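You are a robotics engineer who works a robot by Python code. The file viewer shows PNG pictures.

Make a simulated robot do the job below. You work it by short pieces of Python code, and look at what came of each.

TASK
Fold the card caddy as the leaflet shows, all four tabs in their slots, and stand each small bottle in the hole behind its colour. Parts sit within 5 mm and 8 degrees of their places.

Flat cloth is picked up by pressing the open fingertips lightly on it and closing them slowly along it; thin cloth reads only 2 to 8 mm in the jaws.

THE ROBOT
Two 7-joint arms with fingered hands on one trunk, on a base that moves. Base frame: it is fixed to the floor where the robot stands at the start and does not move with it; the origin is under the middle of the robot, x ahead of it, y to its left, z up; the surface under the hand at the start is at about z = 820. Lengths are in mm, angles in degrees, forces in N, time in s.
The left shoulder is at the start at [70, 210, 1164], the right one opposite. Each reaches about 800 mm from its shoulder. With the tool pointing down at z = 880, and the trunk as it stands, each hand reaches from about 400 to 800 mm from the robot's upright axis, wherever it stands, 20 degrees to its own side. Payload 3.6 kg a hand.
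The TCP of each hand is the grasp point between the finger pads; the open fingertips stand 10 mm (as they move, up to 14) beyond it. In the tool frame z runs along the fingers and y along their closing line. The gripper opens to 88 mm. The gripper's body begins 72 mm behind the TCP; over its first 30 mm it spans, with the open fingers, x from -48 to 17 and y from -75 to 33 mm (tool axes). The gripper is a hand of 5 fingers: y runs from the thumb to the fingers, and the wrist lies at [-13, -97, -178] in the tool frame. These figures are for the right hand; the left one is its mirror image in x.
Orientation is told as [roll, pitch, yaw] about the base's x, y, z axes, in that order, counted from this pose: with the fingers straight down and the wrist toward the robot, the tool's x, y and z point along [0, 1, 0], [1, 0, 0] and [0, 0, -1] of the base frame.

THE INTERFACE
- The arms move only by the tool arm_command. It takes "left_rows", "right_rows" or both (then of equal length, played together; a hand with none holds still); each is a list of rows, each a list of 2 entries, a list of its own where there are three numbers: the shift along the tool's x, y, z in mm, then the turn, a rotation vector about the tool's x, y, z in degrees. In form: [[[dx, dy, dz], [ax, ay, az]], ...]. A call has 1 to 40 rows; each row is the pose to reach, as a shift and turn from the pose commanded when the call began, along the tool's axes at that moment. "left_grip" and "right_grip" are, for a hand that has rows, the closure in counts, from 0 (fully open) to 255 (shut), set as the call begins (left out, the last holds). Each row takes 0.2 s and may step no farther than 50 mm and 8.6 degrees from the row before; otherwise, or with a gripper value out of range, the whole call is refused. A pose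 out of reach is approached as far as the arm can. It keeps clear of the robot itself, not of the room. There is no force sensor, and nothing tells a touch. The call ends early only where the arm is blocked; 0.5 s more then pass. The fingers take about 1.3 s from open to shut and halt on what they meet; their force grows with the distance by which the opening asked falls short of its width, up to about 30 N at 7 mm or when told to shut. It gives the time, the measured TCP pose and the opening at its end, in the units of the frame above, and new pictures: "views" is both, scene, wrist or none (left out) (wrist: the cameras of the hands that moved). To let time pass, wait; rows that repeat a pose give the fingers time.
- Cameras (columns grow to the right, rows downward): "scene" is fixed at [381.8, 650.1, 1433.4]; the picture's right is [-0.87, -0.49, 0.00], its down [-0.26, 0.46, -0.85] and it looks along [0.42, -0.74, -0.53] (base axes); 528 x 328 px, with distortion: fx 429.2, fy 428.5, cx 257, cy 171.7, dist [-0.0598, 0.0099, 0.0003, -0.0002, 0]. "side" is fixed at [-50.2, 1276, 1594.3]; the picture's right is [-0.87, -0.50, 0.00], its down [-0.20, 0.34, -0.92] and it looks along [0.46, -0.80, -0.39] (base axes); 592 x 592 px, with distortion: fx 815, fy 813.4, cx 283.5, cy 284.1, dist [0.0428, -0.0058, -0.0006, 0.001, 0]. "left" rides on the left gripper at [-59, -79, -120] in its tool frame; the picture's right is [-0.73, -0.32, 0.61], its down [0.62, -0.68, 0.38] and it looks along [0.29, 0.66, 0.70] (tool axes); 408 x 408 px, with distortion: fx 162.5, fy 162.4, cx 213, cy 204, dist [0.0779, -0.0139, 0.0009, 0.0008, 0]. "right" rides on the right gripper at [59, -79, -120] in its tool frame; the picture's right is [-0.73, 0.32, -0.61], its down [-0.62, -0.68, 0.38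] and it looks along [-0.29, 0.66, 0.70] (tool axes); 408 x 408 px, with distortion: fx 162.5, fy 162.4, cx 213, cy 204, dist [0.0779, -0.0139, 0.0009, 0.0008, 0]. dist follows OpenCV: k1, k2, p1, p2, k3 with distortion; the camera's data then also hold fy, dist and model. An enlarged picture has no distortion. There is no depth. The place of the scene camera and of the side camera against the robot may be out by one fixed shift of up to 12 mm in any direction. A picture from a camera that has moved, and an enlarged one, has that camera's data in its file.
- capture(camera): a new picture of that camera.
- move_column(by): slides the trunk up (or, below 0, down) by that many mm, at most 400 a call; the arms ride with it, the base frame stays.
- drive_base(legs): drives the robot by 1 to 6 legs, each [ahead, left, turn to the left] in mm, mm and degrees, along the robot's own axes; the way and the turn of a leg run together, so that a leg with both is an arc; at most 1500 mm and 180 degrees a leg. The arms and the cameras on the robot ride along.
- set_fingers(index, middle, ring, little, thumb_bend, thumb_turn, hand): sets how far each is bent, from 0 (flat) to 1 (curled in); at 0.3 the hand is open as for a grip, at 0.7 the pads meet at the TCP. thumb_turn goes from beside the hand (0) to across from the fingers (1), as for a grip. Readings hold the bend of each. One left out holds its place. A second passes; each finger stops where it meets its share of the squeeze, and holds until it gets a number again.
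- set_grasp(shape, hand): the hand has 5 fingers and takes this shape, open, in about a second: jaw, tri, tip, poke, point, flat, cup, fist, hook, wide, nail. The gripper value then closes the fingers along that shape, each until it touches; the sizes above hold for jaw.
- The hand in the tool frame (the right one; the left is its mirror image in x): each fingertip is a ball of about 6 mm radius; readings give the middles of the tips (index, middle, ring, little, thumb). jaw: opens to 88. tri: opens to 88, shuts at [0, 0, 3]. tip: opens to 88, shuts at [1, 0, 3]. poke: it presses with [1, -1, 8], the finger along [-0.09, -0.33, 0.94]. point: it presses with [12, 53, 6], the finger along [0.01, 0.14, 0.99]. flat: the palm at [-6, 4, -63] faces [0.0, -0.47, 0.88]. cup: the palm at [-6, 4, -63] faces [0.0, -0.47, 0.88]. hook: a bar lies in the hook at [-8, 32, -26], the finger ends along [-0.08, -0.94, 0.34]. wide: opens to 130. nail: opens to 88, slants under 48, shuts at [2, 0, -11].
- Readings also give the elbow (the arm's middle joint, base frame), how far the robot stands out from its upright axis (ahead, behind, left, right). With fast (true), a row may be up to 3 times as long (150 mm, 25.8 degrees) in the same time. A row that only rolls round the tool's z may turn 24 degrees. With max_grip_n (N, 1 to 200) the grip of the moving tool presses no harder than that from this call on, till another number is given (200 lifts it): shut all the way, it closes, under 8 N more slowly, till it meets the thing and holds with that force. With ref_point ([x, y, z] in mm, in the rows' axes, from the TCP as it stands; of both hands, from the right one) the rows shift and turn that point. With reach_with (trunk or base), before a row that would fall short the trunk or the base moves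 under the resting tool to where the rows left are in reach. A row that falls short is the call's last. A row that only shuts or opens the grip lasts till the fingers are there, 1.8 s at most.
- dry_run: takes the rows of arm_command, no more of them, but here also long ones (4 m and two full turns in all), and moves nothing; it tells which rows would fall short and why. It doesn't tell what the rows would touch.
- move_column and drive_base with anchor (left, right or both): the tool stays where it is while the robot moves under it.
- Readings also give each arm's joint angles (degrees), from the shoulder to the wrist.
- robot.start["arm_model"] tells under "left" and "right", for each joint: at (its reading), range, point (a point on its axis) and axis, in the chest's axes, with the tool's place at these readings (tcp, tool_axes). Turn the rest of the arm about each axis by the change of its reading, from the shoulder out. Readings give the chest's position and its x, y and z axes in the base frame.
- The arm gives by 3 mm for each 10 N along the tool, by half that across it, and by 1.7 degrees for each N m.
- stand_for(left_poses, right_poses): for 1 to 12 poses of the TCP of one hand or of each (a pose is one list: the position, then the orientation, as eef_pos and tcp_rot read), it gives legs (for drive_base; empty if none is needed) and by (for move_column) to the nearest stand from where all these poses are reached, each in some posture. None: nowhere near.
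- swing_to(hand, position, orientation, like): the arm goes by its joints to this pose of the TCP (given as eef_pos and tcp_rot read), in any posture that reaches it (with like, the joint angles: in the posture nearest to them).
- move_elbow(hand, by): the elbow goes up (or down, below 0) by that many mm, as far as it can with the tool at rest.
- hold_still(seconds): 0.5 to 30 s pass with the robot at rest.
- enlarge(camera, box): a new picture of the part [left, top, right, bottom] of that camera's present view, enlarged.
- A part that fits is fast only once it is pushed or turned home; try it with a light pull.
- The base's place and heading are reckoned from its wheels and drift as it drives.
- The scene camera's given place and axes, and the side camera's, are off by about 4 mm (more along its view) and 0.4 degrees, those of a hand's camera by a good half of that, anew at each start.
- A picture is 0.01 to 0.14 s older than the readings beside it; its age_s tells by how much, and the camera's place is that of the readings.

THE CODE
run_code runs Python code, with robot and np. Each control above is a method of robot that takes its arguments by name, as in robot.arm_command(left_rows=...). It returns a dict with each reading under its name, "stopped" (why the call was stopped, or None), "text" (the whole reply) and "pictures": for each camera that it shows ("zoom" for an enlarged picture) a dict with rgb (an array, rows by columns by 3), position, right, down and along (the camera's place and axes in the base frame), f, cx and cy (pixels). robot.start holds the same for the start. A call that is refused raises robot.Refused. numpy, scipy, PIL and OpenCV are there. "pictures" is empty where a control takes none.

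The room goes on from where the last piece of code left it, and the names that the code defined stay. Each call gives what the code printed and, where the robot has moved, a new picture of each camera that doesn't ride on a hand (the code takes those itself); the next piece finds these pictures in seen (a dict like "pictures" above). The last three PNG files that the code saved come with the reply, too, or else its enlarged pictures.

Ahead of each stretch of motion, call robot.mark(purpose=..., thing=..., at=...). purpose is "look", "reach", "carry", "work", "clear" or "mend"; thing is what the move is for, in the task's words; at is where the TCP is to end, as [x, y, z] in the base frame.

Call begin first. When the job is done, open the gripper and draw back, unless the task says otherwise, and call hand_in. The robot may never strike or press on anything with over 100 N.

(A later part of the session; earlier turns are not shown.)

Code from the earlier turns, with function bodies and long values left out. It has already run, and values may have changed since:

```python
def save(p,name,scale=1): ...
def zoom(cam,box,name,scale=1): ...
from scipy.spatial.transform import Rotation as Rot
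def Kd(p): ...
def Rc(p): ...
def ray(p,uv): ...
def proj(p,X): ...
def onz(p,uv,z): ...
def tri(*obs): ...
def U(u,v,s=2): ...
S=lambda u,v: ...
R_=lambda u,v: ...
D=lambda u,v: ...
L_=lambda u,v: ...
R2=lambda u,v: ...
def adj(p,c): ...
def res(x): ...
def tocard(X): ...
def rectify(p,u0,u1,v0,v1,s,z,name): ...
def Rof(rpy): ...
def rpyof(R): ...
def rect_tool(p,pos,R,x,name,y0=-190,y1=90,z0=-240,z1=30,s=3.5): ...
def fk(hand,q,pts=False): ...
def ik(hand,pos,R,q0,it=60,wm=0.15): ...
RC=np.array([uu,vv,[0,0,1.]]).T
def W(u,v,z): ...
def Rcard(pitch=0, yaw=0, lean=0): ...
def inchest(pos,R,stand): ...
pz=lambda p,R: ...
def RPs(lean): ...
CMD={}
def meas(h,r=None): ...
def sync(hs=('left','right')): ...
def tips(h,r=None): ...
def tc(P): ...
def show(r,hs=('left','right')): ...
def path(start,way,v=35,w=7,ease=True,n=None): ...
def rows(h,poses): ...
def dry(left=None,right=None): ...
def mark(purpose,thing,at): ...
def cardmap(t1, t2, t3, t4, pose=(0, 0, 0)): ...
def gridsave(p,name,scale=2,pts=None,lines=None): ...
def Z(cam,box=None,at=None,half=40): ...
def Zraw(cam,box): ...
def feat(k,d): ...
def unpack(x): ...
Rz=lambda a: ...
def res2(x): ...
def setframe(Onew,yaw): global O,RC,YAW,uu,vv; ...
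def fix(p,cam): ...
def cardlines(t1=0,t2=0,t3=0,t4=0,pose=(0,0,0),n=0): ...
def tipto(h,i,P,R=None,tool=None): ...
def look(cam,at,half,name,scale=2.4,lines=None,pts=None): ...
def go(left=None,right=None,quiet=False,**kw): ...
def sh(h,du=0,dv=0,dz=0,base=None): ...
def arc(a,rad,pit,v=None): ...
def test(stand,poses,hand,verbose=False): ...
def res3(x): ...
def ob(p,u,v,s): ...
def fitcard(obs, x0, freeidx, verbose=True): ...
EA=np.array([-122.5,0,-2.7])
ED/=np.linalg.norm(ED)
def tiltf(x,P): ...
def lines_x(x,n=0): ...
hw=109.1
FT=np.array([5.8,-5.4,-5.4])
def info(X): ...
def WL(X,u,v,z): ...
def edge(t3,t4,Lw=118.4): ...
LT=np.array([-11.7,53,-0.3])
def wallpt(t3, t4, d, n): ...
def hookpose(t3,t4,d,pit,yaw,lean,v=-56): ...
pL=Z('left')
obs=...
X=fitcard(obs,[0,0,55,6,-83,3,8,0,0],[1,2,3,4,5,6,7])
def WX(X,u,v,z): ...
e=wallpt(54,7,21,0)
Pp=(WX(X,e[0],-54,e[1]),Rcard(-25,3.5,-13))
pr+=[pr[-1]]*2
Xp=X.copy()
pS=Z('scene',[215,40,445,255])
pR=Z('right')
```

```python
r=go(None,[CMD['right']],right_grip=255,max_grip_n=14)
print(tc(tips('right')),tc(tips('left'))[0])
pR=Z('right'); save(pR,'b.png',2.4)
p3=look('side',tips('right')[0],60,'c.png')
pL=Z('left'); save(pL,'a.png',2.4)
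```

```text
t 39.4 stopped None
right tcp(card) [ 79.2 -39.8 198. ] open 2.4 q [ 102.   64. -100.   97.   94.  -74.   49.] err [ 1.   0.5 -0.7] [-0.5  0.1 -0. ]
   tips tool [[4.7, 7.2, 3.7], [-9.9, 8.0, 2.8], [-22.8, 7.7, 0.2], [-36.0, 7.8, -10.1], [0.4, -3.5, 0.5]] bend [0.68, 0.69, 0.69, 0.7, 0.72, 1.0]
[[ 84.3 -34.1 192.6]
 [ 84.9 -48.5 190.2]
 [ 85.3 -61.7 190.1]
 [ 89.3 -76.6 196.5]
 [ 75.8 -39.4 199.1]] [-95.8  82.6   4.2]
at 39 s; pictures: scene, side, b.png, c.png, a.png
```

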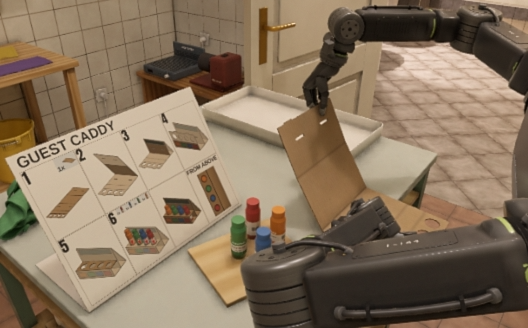

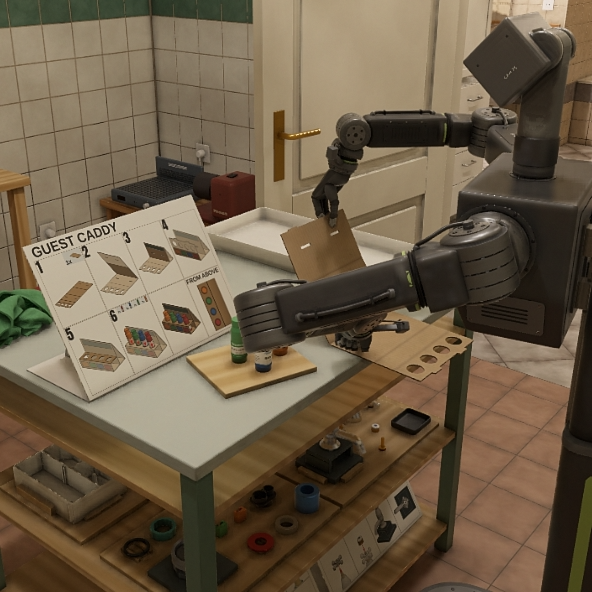

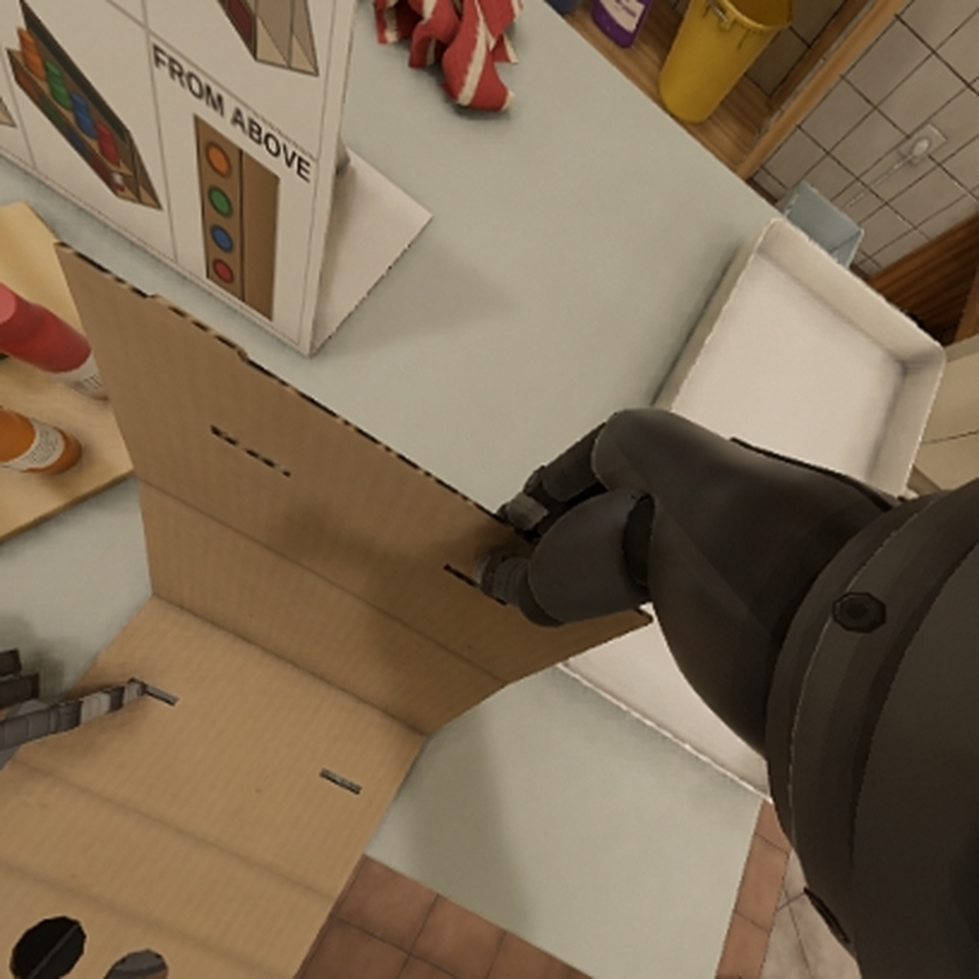

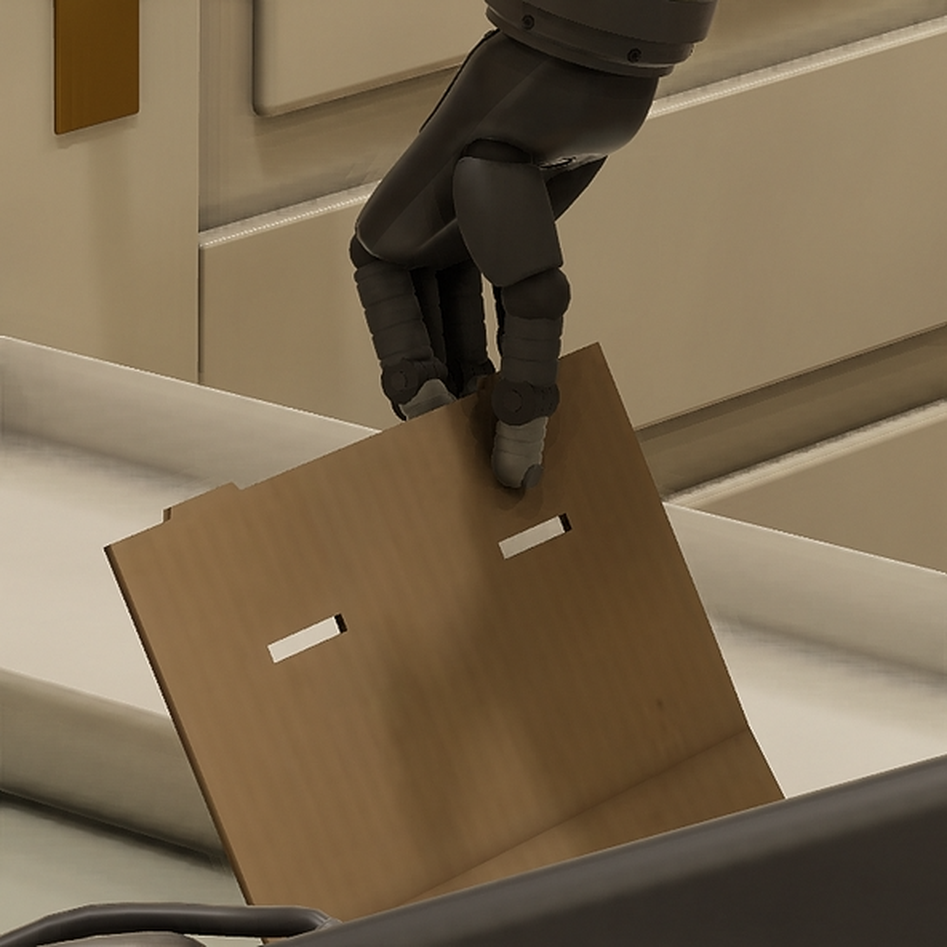

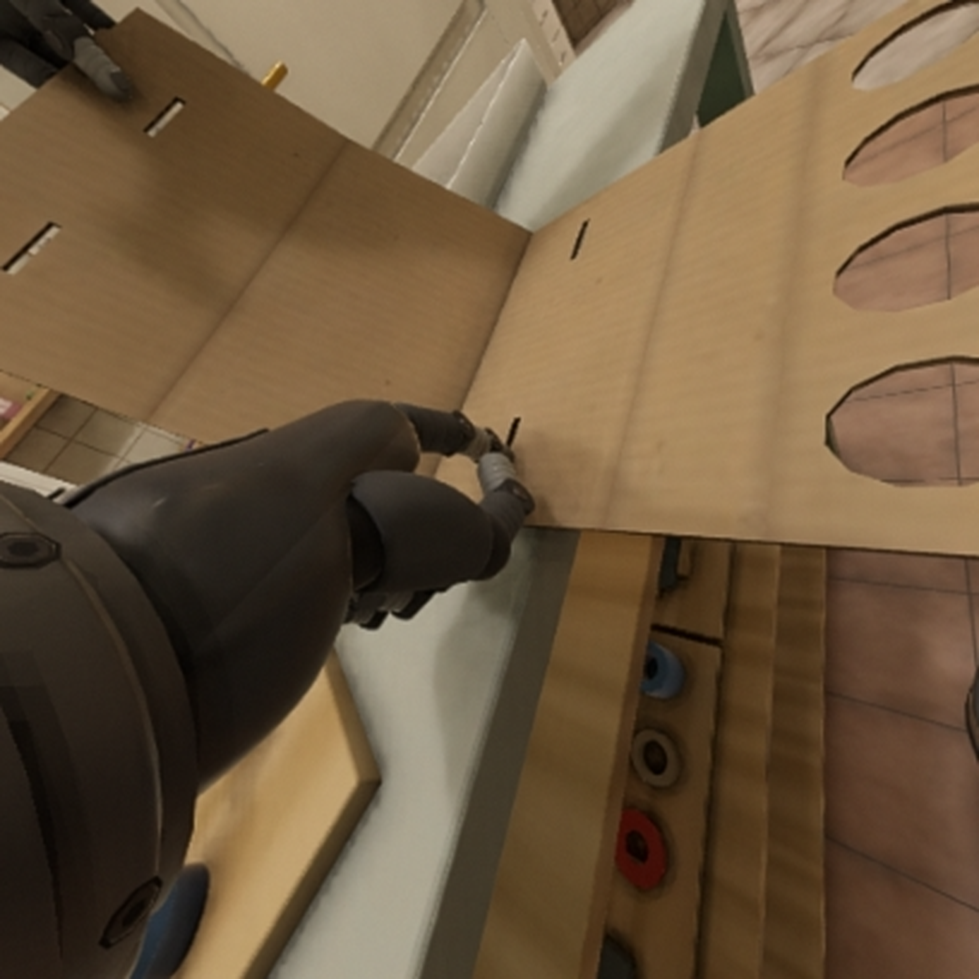

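```python
Lz=tc(CMD['left'][0])[2]; print(Lz, tc(CMD['left'][0]+CMD['left'][1]@LT))
LB=CMD['left']; RB=CMD['right']
pl=[sh('left',0,0,8,LB),sh('left',2,0,15,LB)]+path(sh('left',2,0,15,LB),[sh('left',46,3,15,LB)],n=6)
pr=[RB,sh('right',3,0,-1,RB)]+path(sh('right',3,0,-1,RB),[sh('right',84,0,-4,RB)],n=6)
dry(pl,pr)
mark('carry','card caddy',pr[-1][0])
r=go(pl,pr)
print(tc(tips('right')),tc(tips('left'))[0])
pS=Z('scene',[215,40,445,255]); save(pS,'a.png',2)
pR=Z('right'); save(pR,'b.png',2.4)
pL=Z('left'); save(pL,'c.png',2.4)
```

```text
-1.9867432127185793 [-94.5  83.5   2.8]
every row is in reach
left fingertips at the last pose, as now bent (base frame): [[610.0, -82.0, 840.0], [592.0, -19.0, 882.0], [601.0, -9.0, 886.0], [609.0, -4.0, 890.0], [592.0, -60.0, 860.0]]
right fingertips at the last pose, as now bent (base frame): [[801.0, -242.0, 1011.0], [799.0, -256.0, 1009.0], [798.0, -269.0, 1009.0], [799.0, -284.0, 1015.0], [793.0, -246.0, 1017.0]]
t 42.0 stopped None
left tcp(card) [-76.8 130.9  13.7] open 80.7 q [  76.   20. -109.  110.   32.  -43.   57.] err [ 0.6 -1.3  0.7] [-0.4 -0.4 -0.1]
   tips tool [[-12.7, 52.5, 0.8], [7.7, -5.8, -48.8], [21.2, -8.4, -51.6], [30.7, -7.9, -55.5], [-14.3, 25.7, -23.3]] bend [0.29, 1.0, 1.0, 1.0, 0.99, 0.87]
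right tcp(card) [164.  -36.8 191.2] open 0.9 q [ 98.  50. -99.  70.  98. -74.  35.] err [ 1.8  3.4 -3.5] [-0.4  0.2  0. ]
   tips tool [[4.3, 7.6, 3.9], [-9.0, 7.2, 2.3], [-22.4, 7.4, -0.6], [-36.3, 7.7, -10.7], [1.5, -2.4, 1.5]] bend [0.67, 0.69, 0.7, 0.7, 0.71, 1.0]
[[169.4 -31.5 185.3]
 [169.2 -44.8 184.3]
 [170.2 -58.5 184.1]
 [174.3 -74.1 190.2]
 [161.3 -35.2 191.2]] [-49.   84.8  17.7]
at 42 s; pictures: scene, side, a.png, b.png, c.png
```

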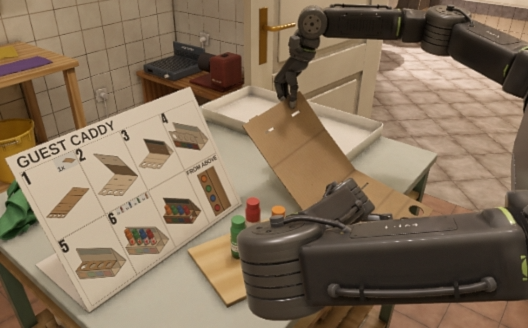

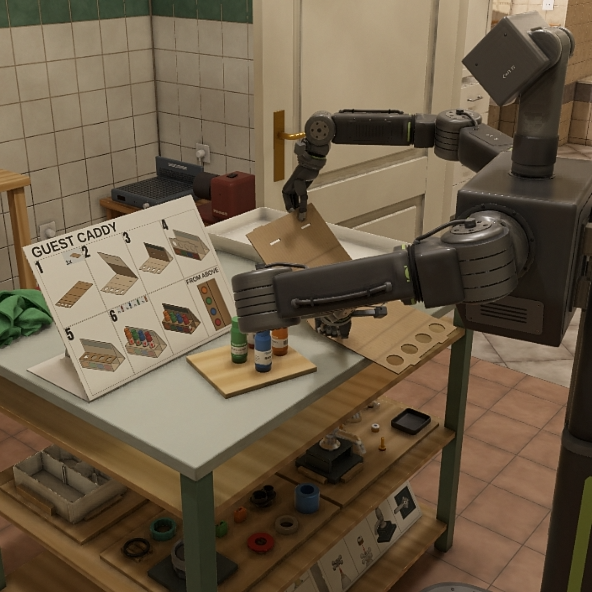

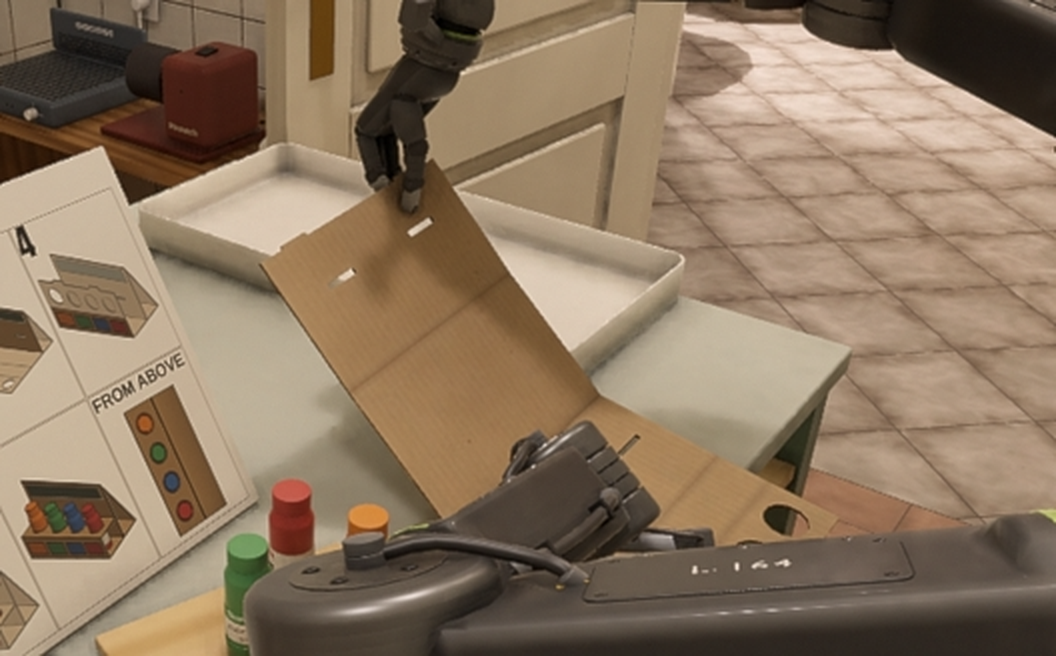

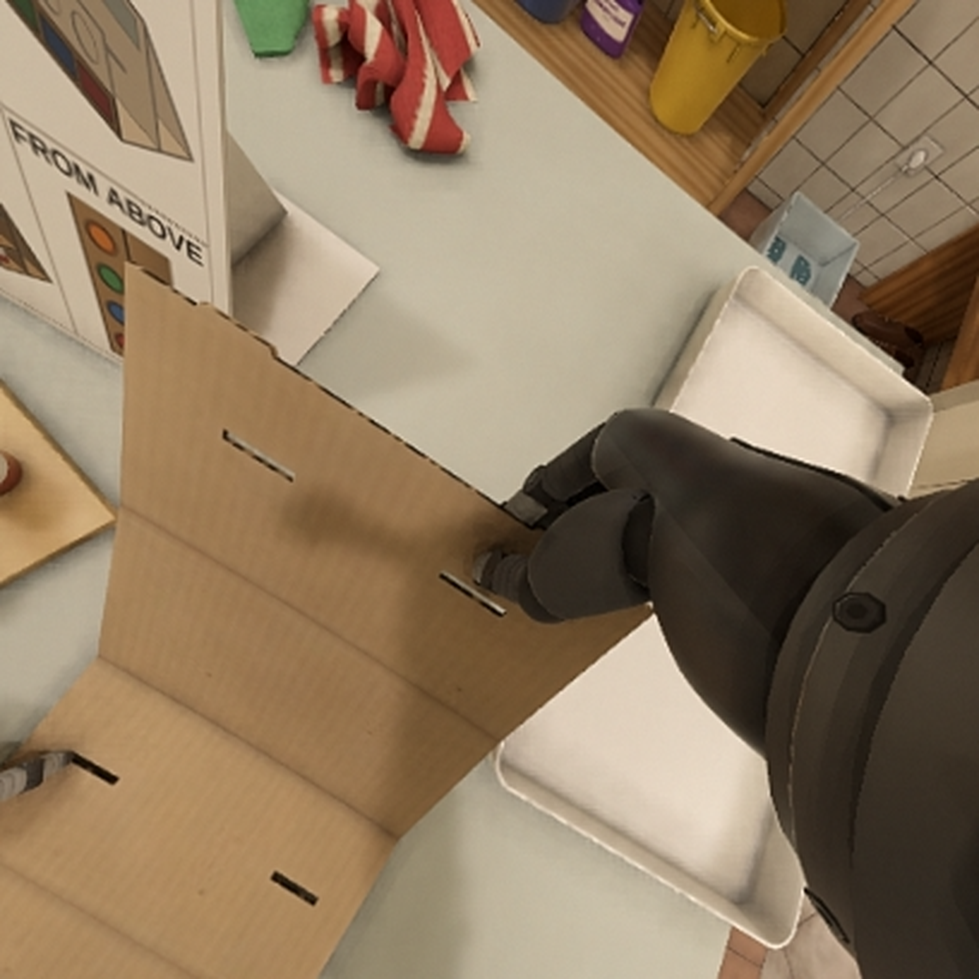

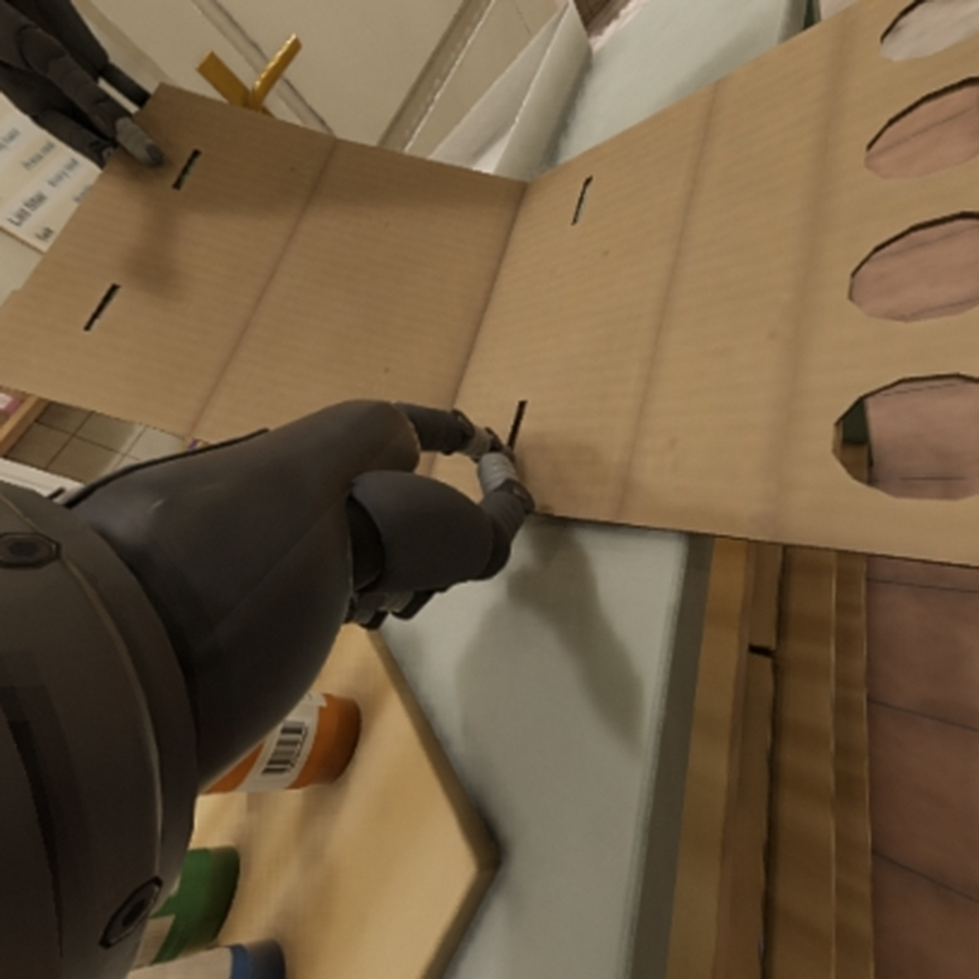

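```python
obs=[(*ob(pS,261,265,2),(297.9,hw)),(*ob(pS,342,277,2),(255.4,51.8)),(*ob(pS,420,227,2),(255.4,-51.8)),(*ob(pS,509,275,2),(179.5,-hw)),(*ob(pS,350,393,2),(179.5,hw)),(*ob(pS,601,395,2),(48.5,-hw)),(*ob(pS,433,158,2),(297.9,-hw)),(*ob(pS,786,520,2),(-133.3,-77.9)),
(*ob(pR,99,657,2.4),(48.5,hw)),(*ob(pR,399,838,2.4),(48.5,-hw)),(*ob(pR,118,507,2.4),(179.5,hw)),(*ob(pR,258,456,2.4),(255.4,51.8)),(*ob(pR,473,594,2.4),(255.4,-51.8)),(*ob(pR,294,888,2.4),(0,-69.8)),(*ob(pR,124,263,2.4),(297.9,hw)),
(*ob(pL,582,200,2.4),(0,-69.8)),(*ob(pL,528,181,2.4),(48.5,-hw)),(*ob(pL,337,138,2.4),(179.5,-hw)),(*ob(pL,160,84,2.4),(297.9,-hw)),(*ob(pL,187,170,2.4),(255.4,-51.8)),(*ob(pL,102,308,2.4),(255.4,51.8)),(*ob(pL,523,401,2.4),(0,53.9)),(*ob(pL,718,82,2.4),(-59,-hw)),(*ob(pL,616,522,2.4),(-59,hw))]
X=fitcard(obs,[0,0,40,6,-45,3,3,8,0],[1,2,3,4,5,6,7,8])
def info(X):
    f=cardmap(*X[:4],pose=X[4:7]); g=lambda *a:tiltf(X,f(*a))
    print('edge',g(297.9,-54),'c4',g(179.5,-54),'c3',g(48.5,hw),g(48.5,-hw),'c2',g(-59,hw),g(-59,-hw))
    def loc(P,pan,u0):
        o_=g(u0,0,0,pan); A=np.array([g(u0+1,0,0,pan)-o_,g(u0,1,0,pan)-o_,g(u0,0,1,pan)-o_]); return A@(P-o_)+[u0,0,0]
    print('left tip on base',loc(tc(tips('left'))[0],'base',0),'right tcp on wall',loc(tc(meas('right')[0]),'wall',290),'tips',[loc(t,'wall',290) for t in tc(tips('right'))[[0,1,2,4]]])
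info(X)
```

```text
t1,t2,t3,t4,u,v,yaw,tilt,dz [  0.    1.1  29.8   8.2 -45.8  -0.6   1.9   9.1  16.2] res mm [16.6  8.5  2.2  4.4 11.   2.7  2.9  0.6 26.7  0.8  4.3  5.2  8.6  2.6  4.3  1.2  5.5 14.  12.7  3.2 13.9  7.6  5.5  5.4]
edge [184.  -47.4 204.7] c4 [103.6 -49.9 118. ] c3 [ -2.9 109.9  36.2] [   4.2 -108.1   35.9] c2 [-109.   106.5   19.1] [-101.8 -111.6   18.8]
left tip on base [ -0.7  85.4 -10.7] right tcp on wall [274.6 -42.9   5.2] tips [array([274.1, -37.7,  -2.8]), array([273. , -51. ,  -3.1]), array([273.2, -64.7,  -3.6]), array([272.8, -41.1,   7.2])]
at 42 s; pictures: none, as the robot has not moved
```

```python
def tiltf(x,P):
    P=EA+Rot.from_rotvec(ED*np.radians(x[7])).apply(np.array(P)-EA)+[0,0,x[8]]
    return Rot.from_euler('x',x[9],degrees=True).apply(P) if len(x)>9 else P
X=fitcard(obs,[0,0,40,6,-45,3,3,8,0,0],[1,2,3,4,5,6,7,8,9]); info(X)
```

```text
t1,t2,t3,t4,u,v,yaw,tilt,dz [  0.   -1.3  36.3   2.5 -43.6  -3.5   0.2   7.2  10.8  -5.3] res mm [0.9 1.4 0.6 1.9 1.3 1.6 1.2 0.1 1.9 1.7 0.9 0.8 0.9 1.9 1.1 2.  3.6 0.9 2.  2.5 2.5 1.1 1.6 0.7]
edge [180.2 -38.8 205.8] c4 [ 98.  -46.5 121.1] c3 [  3.2 107.7  17.3] [   3.9 -109.6   36.5] c2 [-103.4  106.2    3.9] [-102.7 -111.2   23.1]
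left tip on base [-3.5 86.4  5. ] right tcp on wall [276.3 -50.7   1.6] tips [array([276.1, -44.9,  -5.9]), array([274.4, -58.1,  -7.3]), array([274.1, -71.7,  -9. ]), array([274.4, -49.1,   3.7])]
at 42 s; pictures: none, as the robot has not moved
```

```python
X=np.array([0,0,37,3,-10,0,3.5,0,0,0.])
PD=297.9-276.3
def pinchpose(t3,t4,pit,lean,X_=None,v=-50.7):
    X_=X if X_ is None else X_
    e=wallpt(t3,t4,PD,-1.5); return (WX(X_,e[0],v,e[1]),Rcard(pit,X_[6],lean))
Pd=pinchpose(38,3,-27,-19); Pd=(Pd[0]+RC@[-1,-2,2],Pd[1]); print(tc(Pd[0]))
LB=CMD['left']
pr=[CMD['right']]+path(CMD['right'],[Pd],n=6)
pl=[sh('left',0,0,7,LB)]*4+[sh('left',-1,0,4,LB),sh('left',-2,0,0,LB),sh('left',-2,0,-6,LB),sh('left',-2,0,-12,LB),sh('left',-2,0,-15.5,LB)]
dry(pl,pr)
mark('carry','card caddy',Pd[0])
r=go(pl,pr)
print(tc(tips('right')),tc(tips('left'))[0])
pS=Z('scene',[215,40,445,255]); gridsave(pS,'a.png',2,lines=lines_x(X))
pR=Z('right'); save(pR,'b.png',2.4)
pL=Z('left'); save(pL,'c.png',2.4)
```

```text
[215.5 -38.9 145.9]
every row is in reach
left fingertips at the last pose, as now bent (base frame): [[608.0, -81.0, 824.0], [590.0, -18.0, 867.0], [599.0, -9.0, 871.0], [607.0, -3.0, 875.0], [590.0, -59.0, 845.0]]
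right fingertips at the last pose, as now bent (base frame): [[855.0, -250.0, 963.0], [851.0, -263.0, 960.0], [848.0, -278.0, 959.0], [848.0, -293.0, 963.0], [845.0, -254.0, 969.0]]
t 44.4 stopped None
left tcp(card) [-79.  132.4  -1.6] open 0.1 q [  74.   19. -110.  109.   29.  -42.   58.] err [0.4 0.2 0.9] [-0.4 -0.6 -0.2]
   tips tool [[-12.1, 54.6, -0.9], [7.7, -5.8, -48.8], [21.2, -8.4, -51.6], [30.7, -7.9, -55.5], [-14.3, 25.7, -23.3]] bend [0.27, 1.0, 1.0, 1.0, 0.99, 0.87]
right tcp(card) [217.8 -37.3 145.5] open 1.9 q [ 89.  37. -94.  38. 106. -73.  19.] err [ 2.3  1.6 -0.5] [-0.3  0.4  0.2]
   tips tool [[4.3, 7.6, 3.9], [-9.0, 7.2, 2.3], [-22.4, 7.4, -0.6], [-35.7, 6.6, -10.3], [0.3, -2.7, 0.5]] bend [0.67, 0.7, 0.7, 0.7, 0.71, 1.0]
[[223.2 -31.7 139.9]
 [222.3 -44.9 137.7]
 [222.7 -58.5 136.2]
 [225.2 -74.1 140.9]
 [215.2 -37.  146.4]] [-49.5  85.3   4.5]
at 44 s; pictures: scene, side, a.png, b.png, c.png
```

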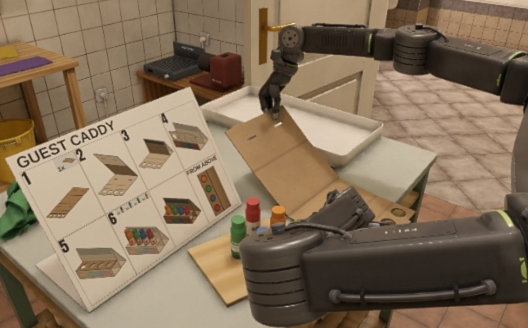

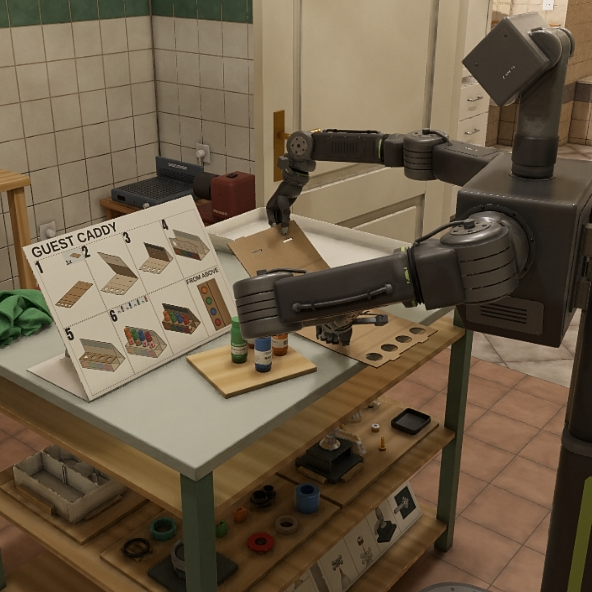

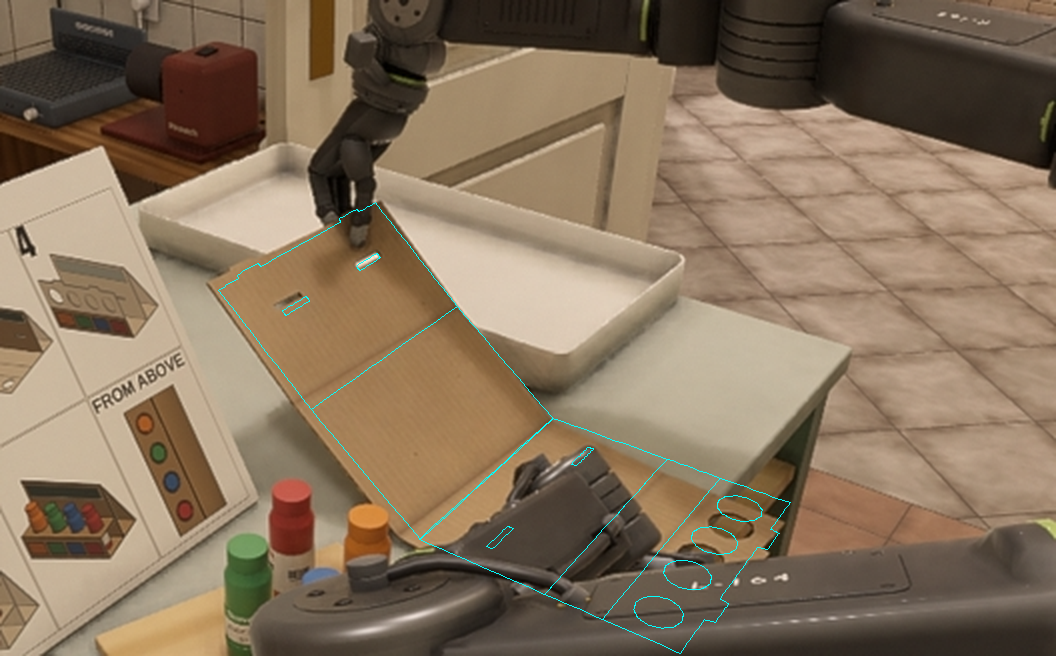

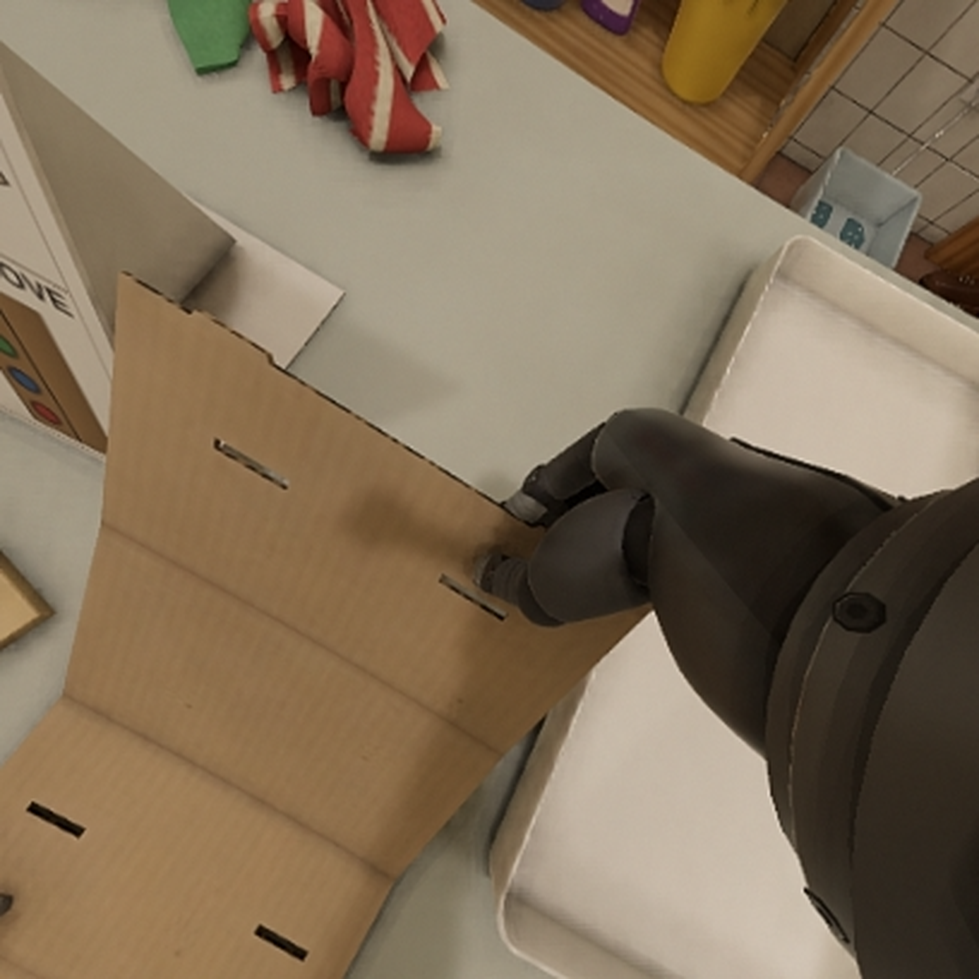

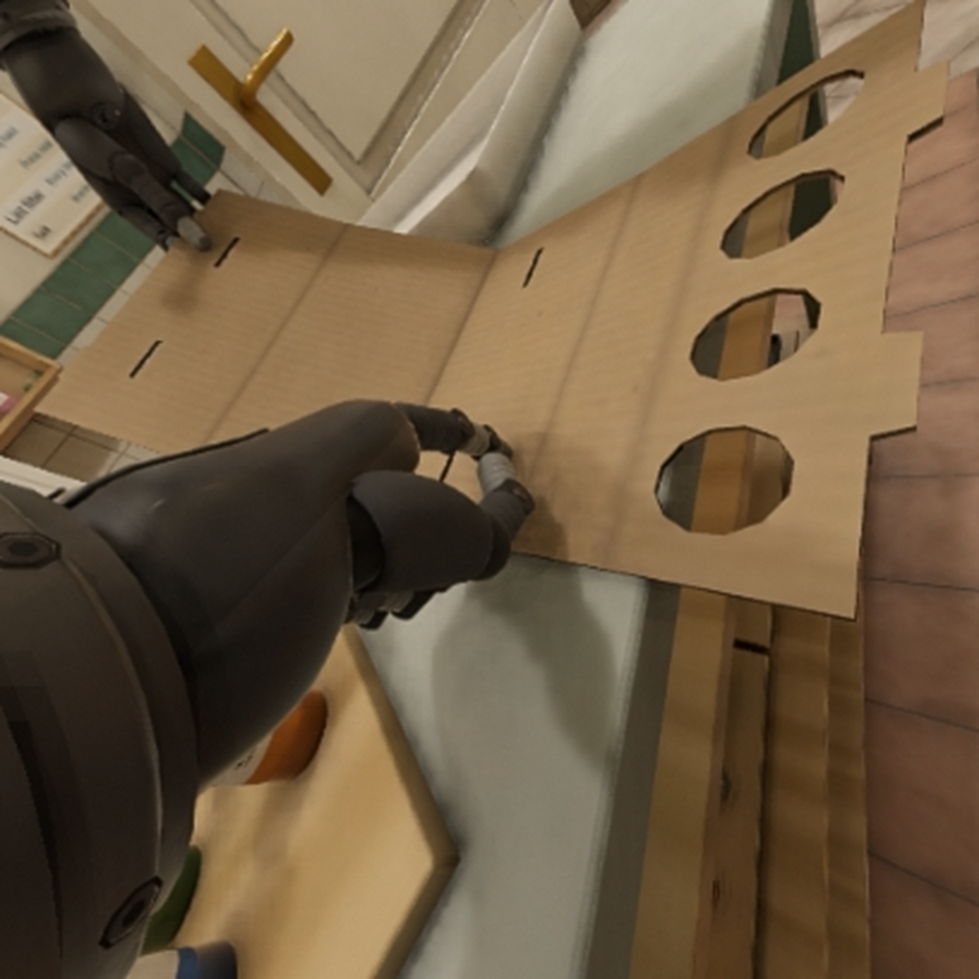

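```python
obs=[(*ob(pS,208,284,2),(297.9,hw)),(*ob(pS,289,300,2),(255.4,51.8)),(*ob(pS,368,261,2),(255.4,-51.8)),(*ob(pS,459,305,2),(179.5,-hw)),(*ob(pS,553,419,2),(48.5,-hw)),(*ob(pS,380,201,2),(297.9,-hw)),
(*ob(pR,63,695,2.4),(48.5,hw)),(*ob(pR,394,880,2.4),(48.5,-hw)),(*ob(pR,102,523,2.4),(179.5,hw)),(*ob(pR,251,464,2.4),(255.4,51.8)),(*ob(pR,473,597,2.4),(255.4,-51.8)),(*ob(pR,281,943,2.4),(0,-69.8)),(*ob(pR,56,820,2.4),(0,69.8)),(*ob(pR,119,273,2.4),(297.9,hw)),(*ob(pR,502,755,2.4),(179.5,-hw)),
(*ob(pL,533,267,2.4),(0,-69.8)),(*ob(pL,496,249,2.4),(48.5,-hw)),(*ob(pL,346,224,2.4),(179.5,-hw)),(*ob(pL,218,190,2.4),(297.9,-hw)),(*ob(pL,227,253,2.4),(255.4,-51.8)),(*ob(pL,146,359,2.4),(255.4,51.8)),(*ob(pL,854,617,2.4),(-162.9,hw)),(*ob(pL,916,425,2.4),(-169.9,65)),(*ob(pL,947,61,2.4),(-169.9,-65))]
X=fitcard(obs,X,[1,2,3,4,5,6,7,8,9]); info(X)
X=fitcard(obs,[0,0,37,3,-10,0,3.5,0,0,0.],[2,3,4,5,6]); info(X)
```

```text
t1,t2,t3,t4,u,v,yaw,tilt,dz [ 0.   0.9 33.6  4.2 -8.7 17.1 -0.6  2.   0.1 -0.4] res mm [0.9 1.7 1.7 1.7 1.8 0.9 1.3 0.8 0.9 0.6 0.6 0.5 0.4 0.7 0.8 0.3 3.5 1.9 1.1 0.3 0.6 0.4 0.8 0.7]
edge [235.5 -38.8 158. ] c4 [144.6 -38.2  82.2] c3 [ 40.8 125.7   5.3] [ 38.4 -92.5   6.3] c2 [-66.6 126.9   1.4] [-69.1 -91.3   2.5]
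left tip on base [-41.3  67.7   2.2] right tcp on wall [276.3 -52.6   1.7] tips [array([276.8, -46.9,  -6. ]), array([274.8, -60.1,  -7.3]), array([274.2, -73.7,  -8.8]), array([274.9, -52.4,   4. ])]
t1,t2,t3,t4,u,v,yaw,tilt,dz [ 0.   0.  37.8  2.4 -8.2 17.3 -0.5  0.   0.   0. ] res mm [ 1.8  2.9  1.3  4.1  7.2  2.1  5.6  6.2  3.7  2.4  2.   6.2  5.2  2.9  2.1  4.8 10.2  5.1  2.3  2.4  2.3  1.1  0.9  0.7]
edge [232.8 -38.6 156.5] c4 [142.5 -37.9  80.1] c3 [ 41.2 126.    0. ] [ 39.4 -92.1   0. ] c2 [-66.3 126.9   0. ] [-68.1 -91.3   0. ]
left tip on base [-41.8  67.6   4.5] right tcp on wall [279.3 -52.9   1.3] tips [array([279.8, -47.1,  -6.4]), array([277.8, -60.3,  -7.7]), array([277.1, -74. ,  -9. ]), array([277.9, -52.6,   3.6])]
at 44 s; pictures: none, as the robot has not moved
```

```python
X=np.array([0,0,36,4,-8.5,17.2,-0.6,0,0,0.])
def rp(t3,t4,pit,lean=-19):
    e=wallpt(t3,t4,PD,-1.5); return (WX(X,e[0]-1.5,-53.6,e[1]+0.5),Rcard(pit,1.5,lean))
KEY=[(44,13,-25),(58,22,-11),(72,31,10),(80,42,28),(77,62,45),(70,84,58),(62,102,67),(56,115,72)]
way=[rp(*k) for k in KEY]
print([tc(p).round() for p,_ in way]); print('wrist',[tc(p+R@[-13,-97,-178]).round() for p,R in way]); print('cam',[tc(p+R@[59,-79,-120]).round() for p,R in way])
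print('left cam',tc(meas('left')[0]+meas('left')[1]@[-59,-79,-120]),'left wrist',tc(meas('left')[0]+meas('left')[1]@[13,-97,-178]))
for s in[(187.6,39.6,2.85,1187),(187.6,39.6,2.85,1250),(120,36,2.85,1187),(70,33,2.85,1187)]: print(s,test(s,way,'right'))
pr=path(CMD['right'],way,v=30,w=6); print(len(pr)); dry(None,pr);
```

```text
[array([184., -38., 172.]), array([123., -38., 206.]), array([ 55., -37., 218.]), array([  8., -37., 209.]), array([ -7., -36., 189.]), array([ -5., -36., 163.]), array([  6., -37., 140.]), array([ 15., -37., 121.])]
wrist [array([ 167., -109.,  362.]), array([  61., -110.,  385.]), array([ -67., -111.,  362.]), array([-153., -111.,  309.]), array([-189., -111.,  237.]), array([-194., -112.,  168.]), array([-181., -112.,  115.]), array([-169., -112.,   80.])]
cam [array([168., -22., 326.]), array([ 70., -22., 351.]), array([-46., -23., 335.]), array([-124.,  -23.,  290.]), array([-157.,  -24.,  227.]), array([-160.,  -24.,  167.]), array([-147.,  -24.,  119.]), array([-136.,  -24.,   87.])]
left cam [-184.4  155.   110.2] left wrist [-149.6  222.4  166.2]
(187.6, 39.6, 2.85, 1187) [12. 19. 15. -2. -3.  6. 13. 18.]
(187.6, 39.6, 2.85, 1250) [17. 25. 16.  3.  6. 15. 19. 19.]
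(120, 36, 2.85, 1187) [  -5.  -58.  -94. -113. -115. -108.  -97.  -89.]
(70, 33, 2.85, 1187) [ -53.  -40.  -82. -102. -106.  -99.  -89.  -80.]
22
right hand would fall short: row 13, 14, 15, 16, 17, 18, 19 (row 13: joint 4 at its end (1 is at the shoulder); short by 10.0 mm and 6.0 degrees; another posture of the arm reaches the last pose; with reach_with the robot looks for a place from which the rows are in reach)
right fingertips at the last pose, as now bent (base frame): [[658.0, -210.0, 950.0], [658.0, -224.0, 948.0], [657.0, -238.0, 948.0], [650.0, -251.0, 950.0], [652.0, -215.0, 940.0]]
at 44 s; pictures: scene, side
```

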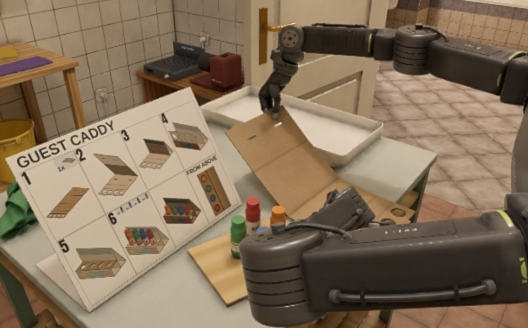

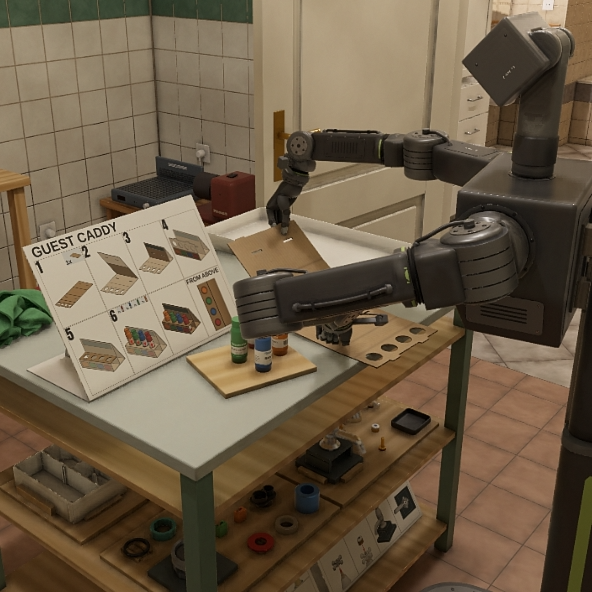

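```python
pr=path(CMD['right'],way[:3],v=30,w=6); print(len(pr))
mark('work','card caddy',pr[-1][0])
r=go(None,pr)
if not r['bad']:
    print(tc(tips('left'))[0])
    Xp=X.copy(); Xp[2:4]=72,31
    pR=Z('right'); gridsave(pR,'b.png',2.4,lines=lines_x(Xp))
    pL=Z('left'); gridsave(pL,'c.png',2.4,lines=lines_x(Xp))
    pS=Z('scene',[215,20,465,255]); gridsave(pS,'a.png',2,lines=lines_x(Xp))
for s in[(50,33,2.85,1187),(50,33,2.85,1230)]: print(s,test(s,way[2:],'right'),test(s,[CMD['left']],'left'))
```

```text
10
t 47.1 stopped None
right tcp(card) [ 55.5 -36.7 223. ] open 1.5 q [ 98.  84. -97. 129.  54. -52.  75.] err [0.3 0.3 5.2] [-0.2 -0.3  0. ]
   tips tool [[4.3, 7.6, 3.9], [-8.9, 8.2, 3.2], [-22.4, 7.4, -0.6], [-36.2, 6.8, -10.4], [0.7, -2.6, 0.6]] bend [0.67, 0.69, 0.7, 0.7, 0.73, 1.0]
[-51.   85.6   4.1]
(50, 33, 2.85, 1187) [33. 26. 22. 29. 39. 28.] [36.]
(50, 33, 2.85, 1230) [38. 28. 26. 35. 30. 21.] [34.]
at 47 s; pictures: scene, side, b.png, c.png, a.png
```

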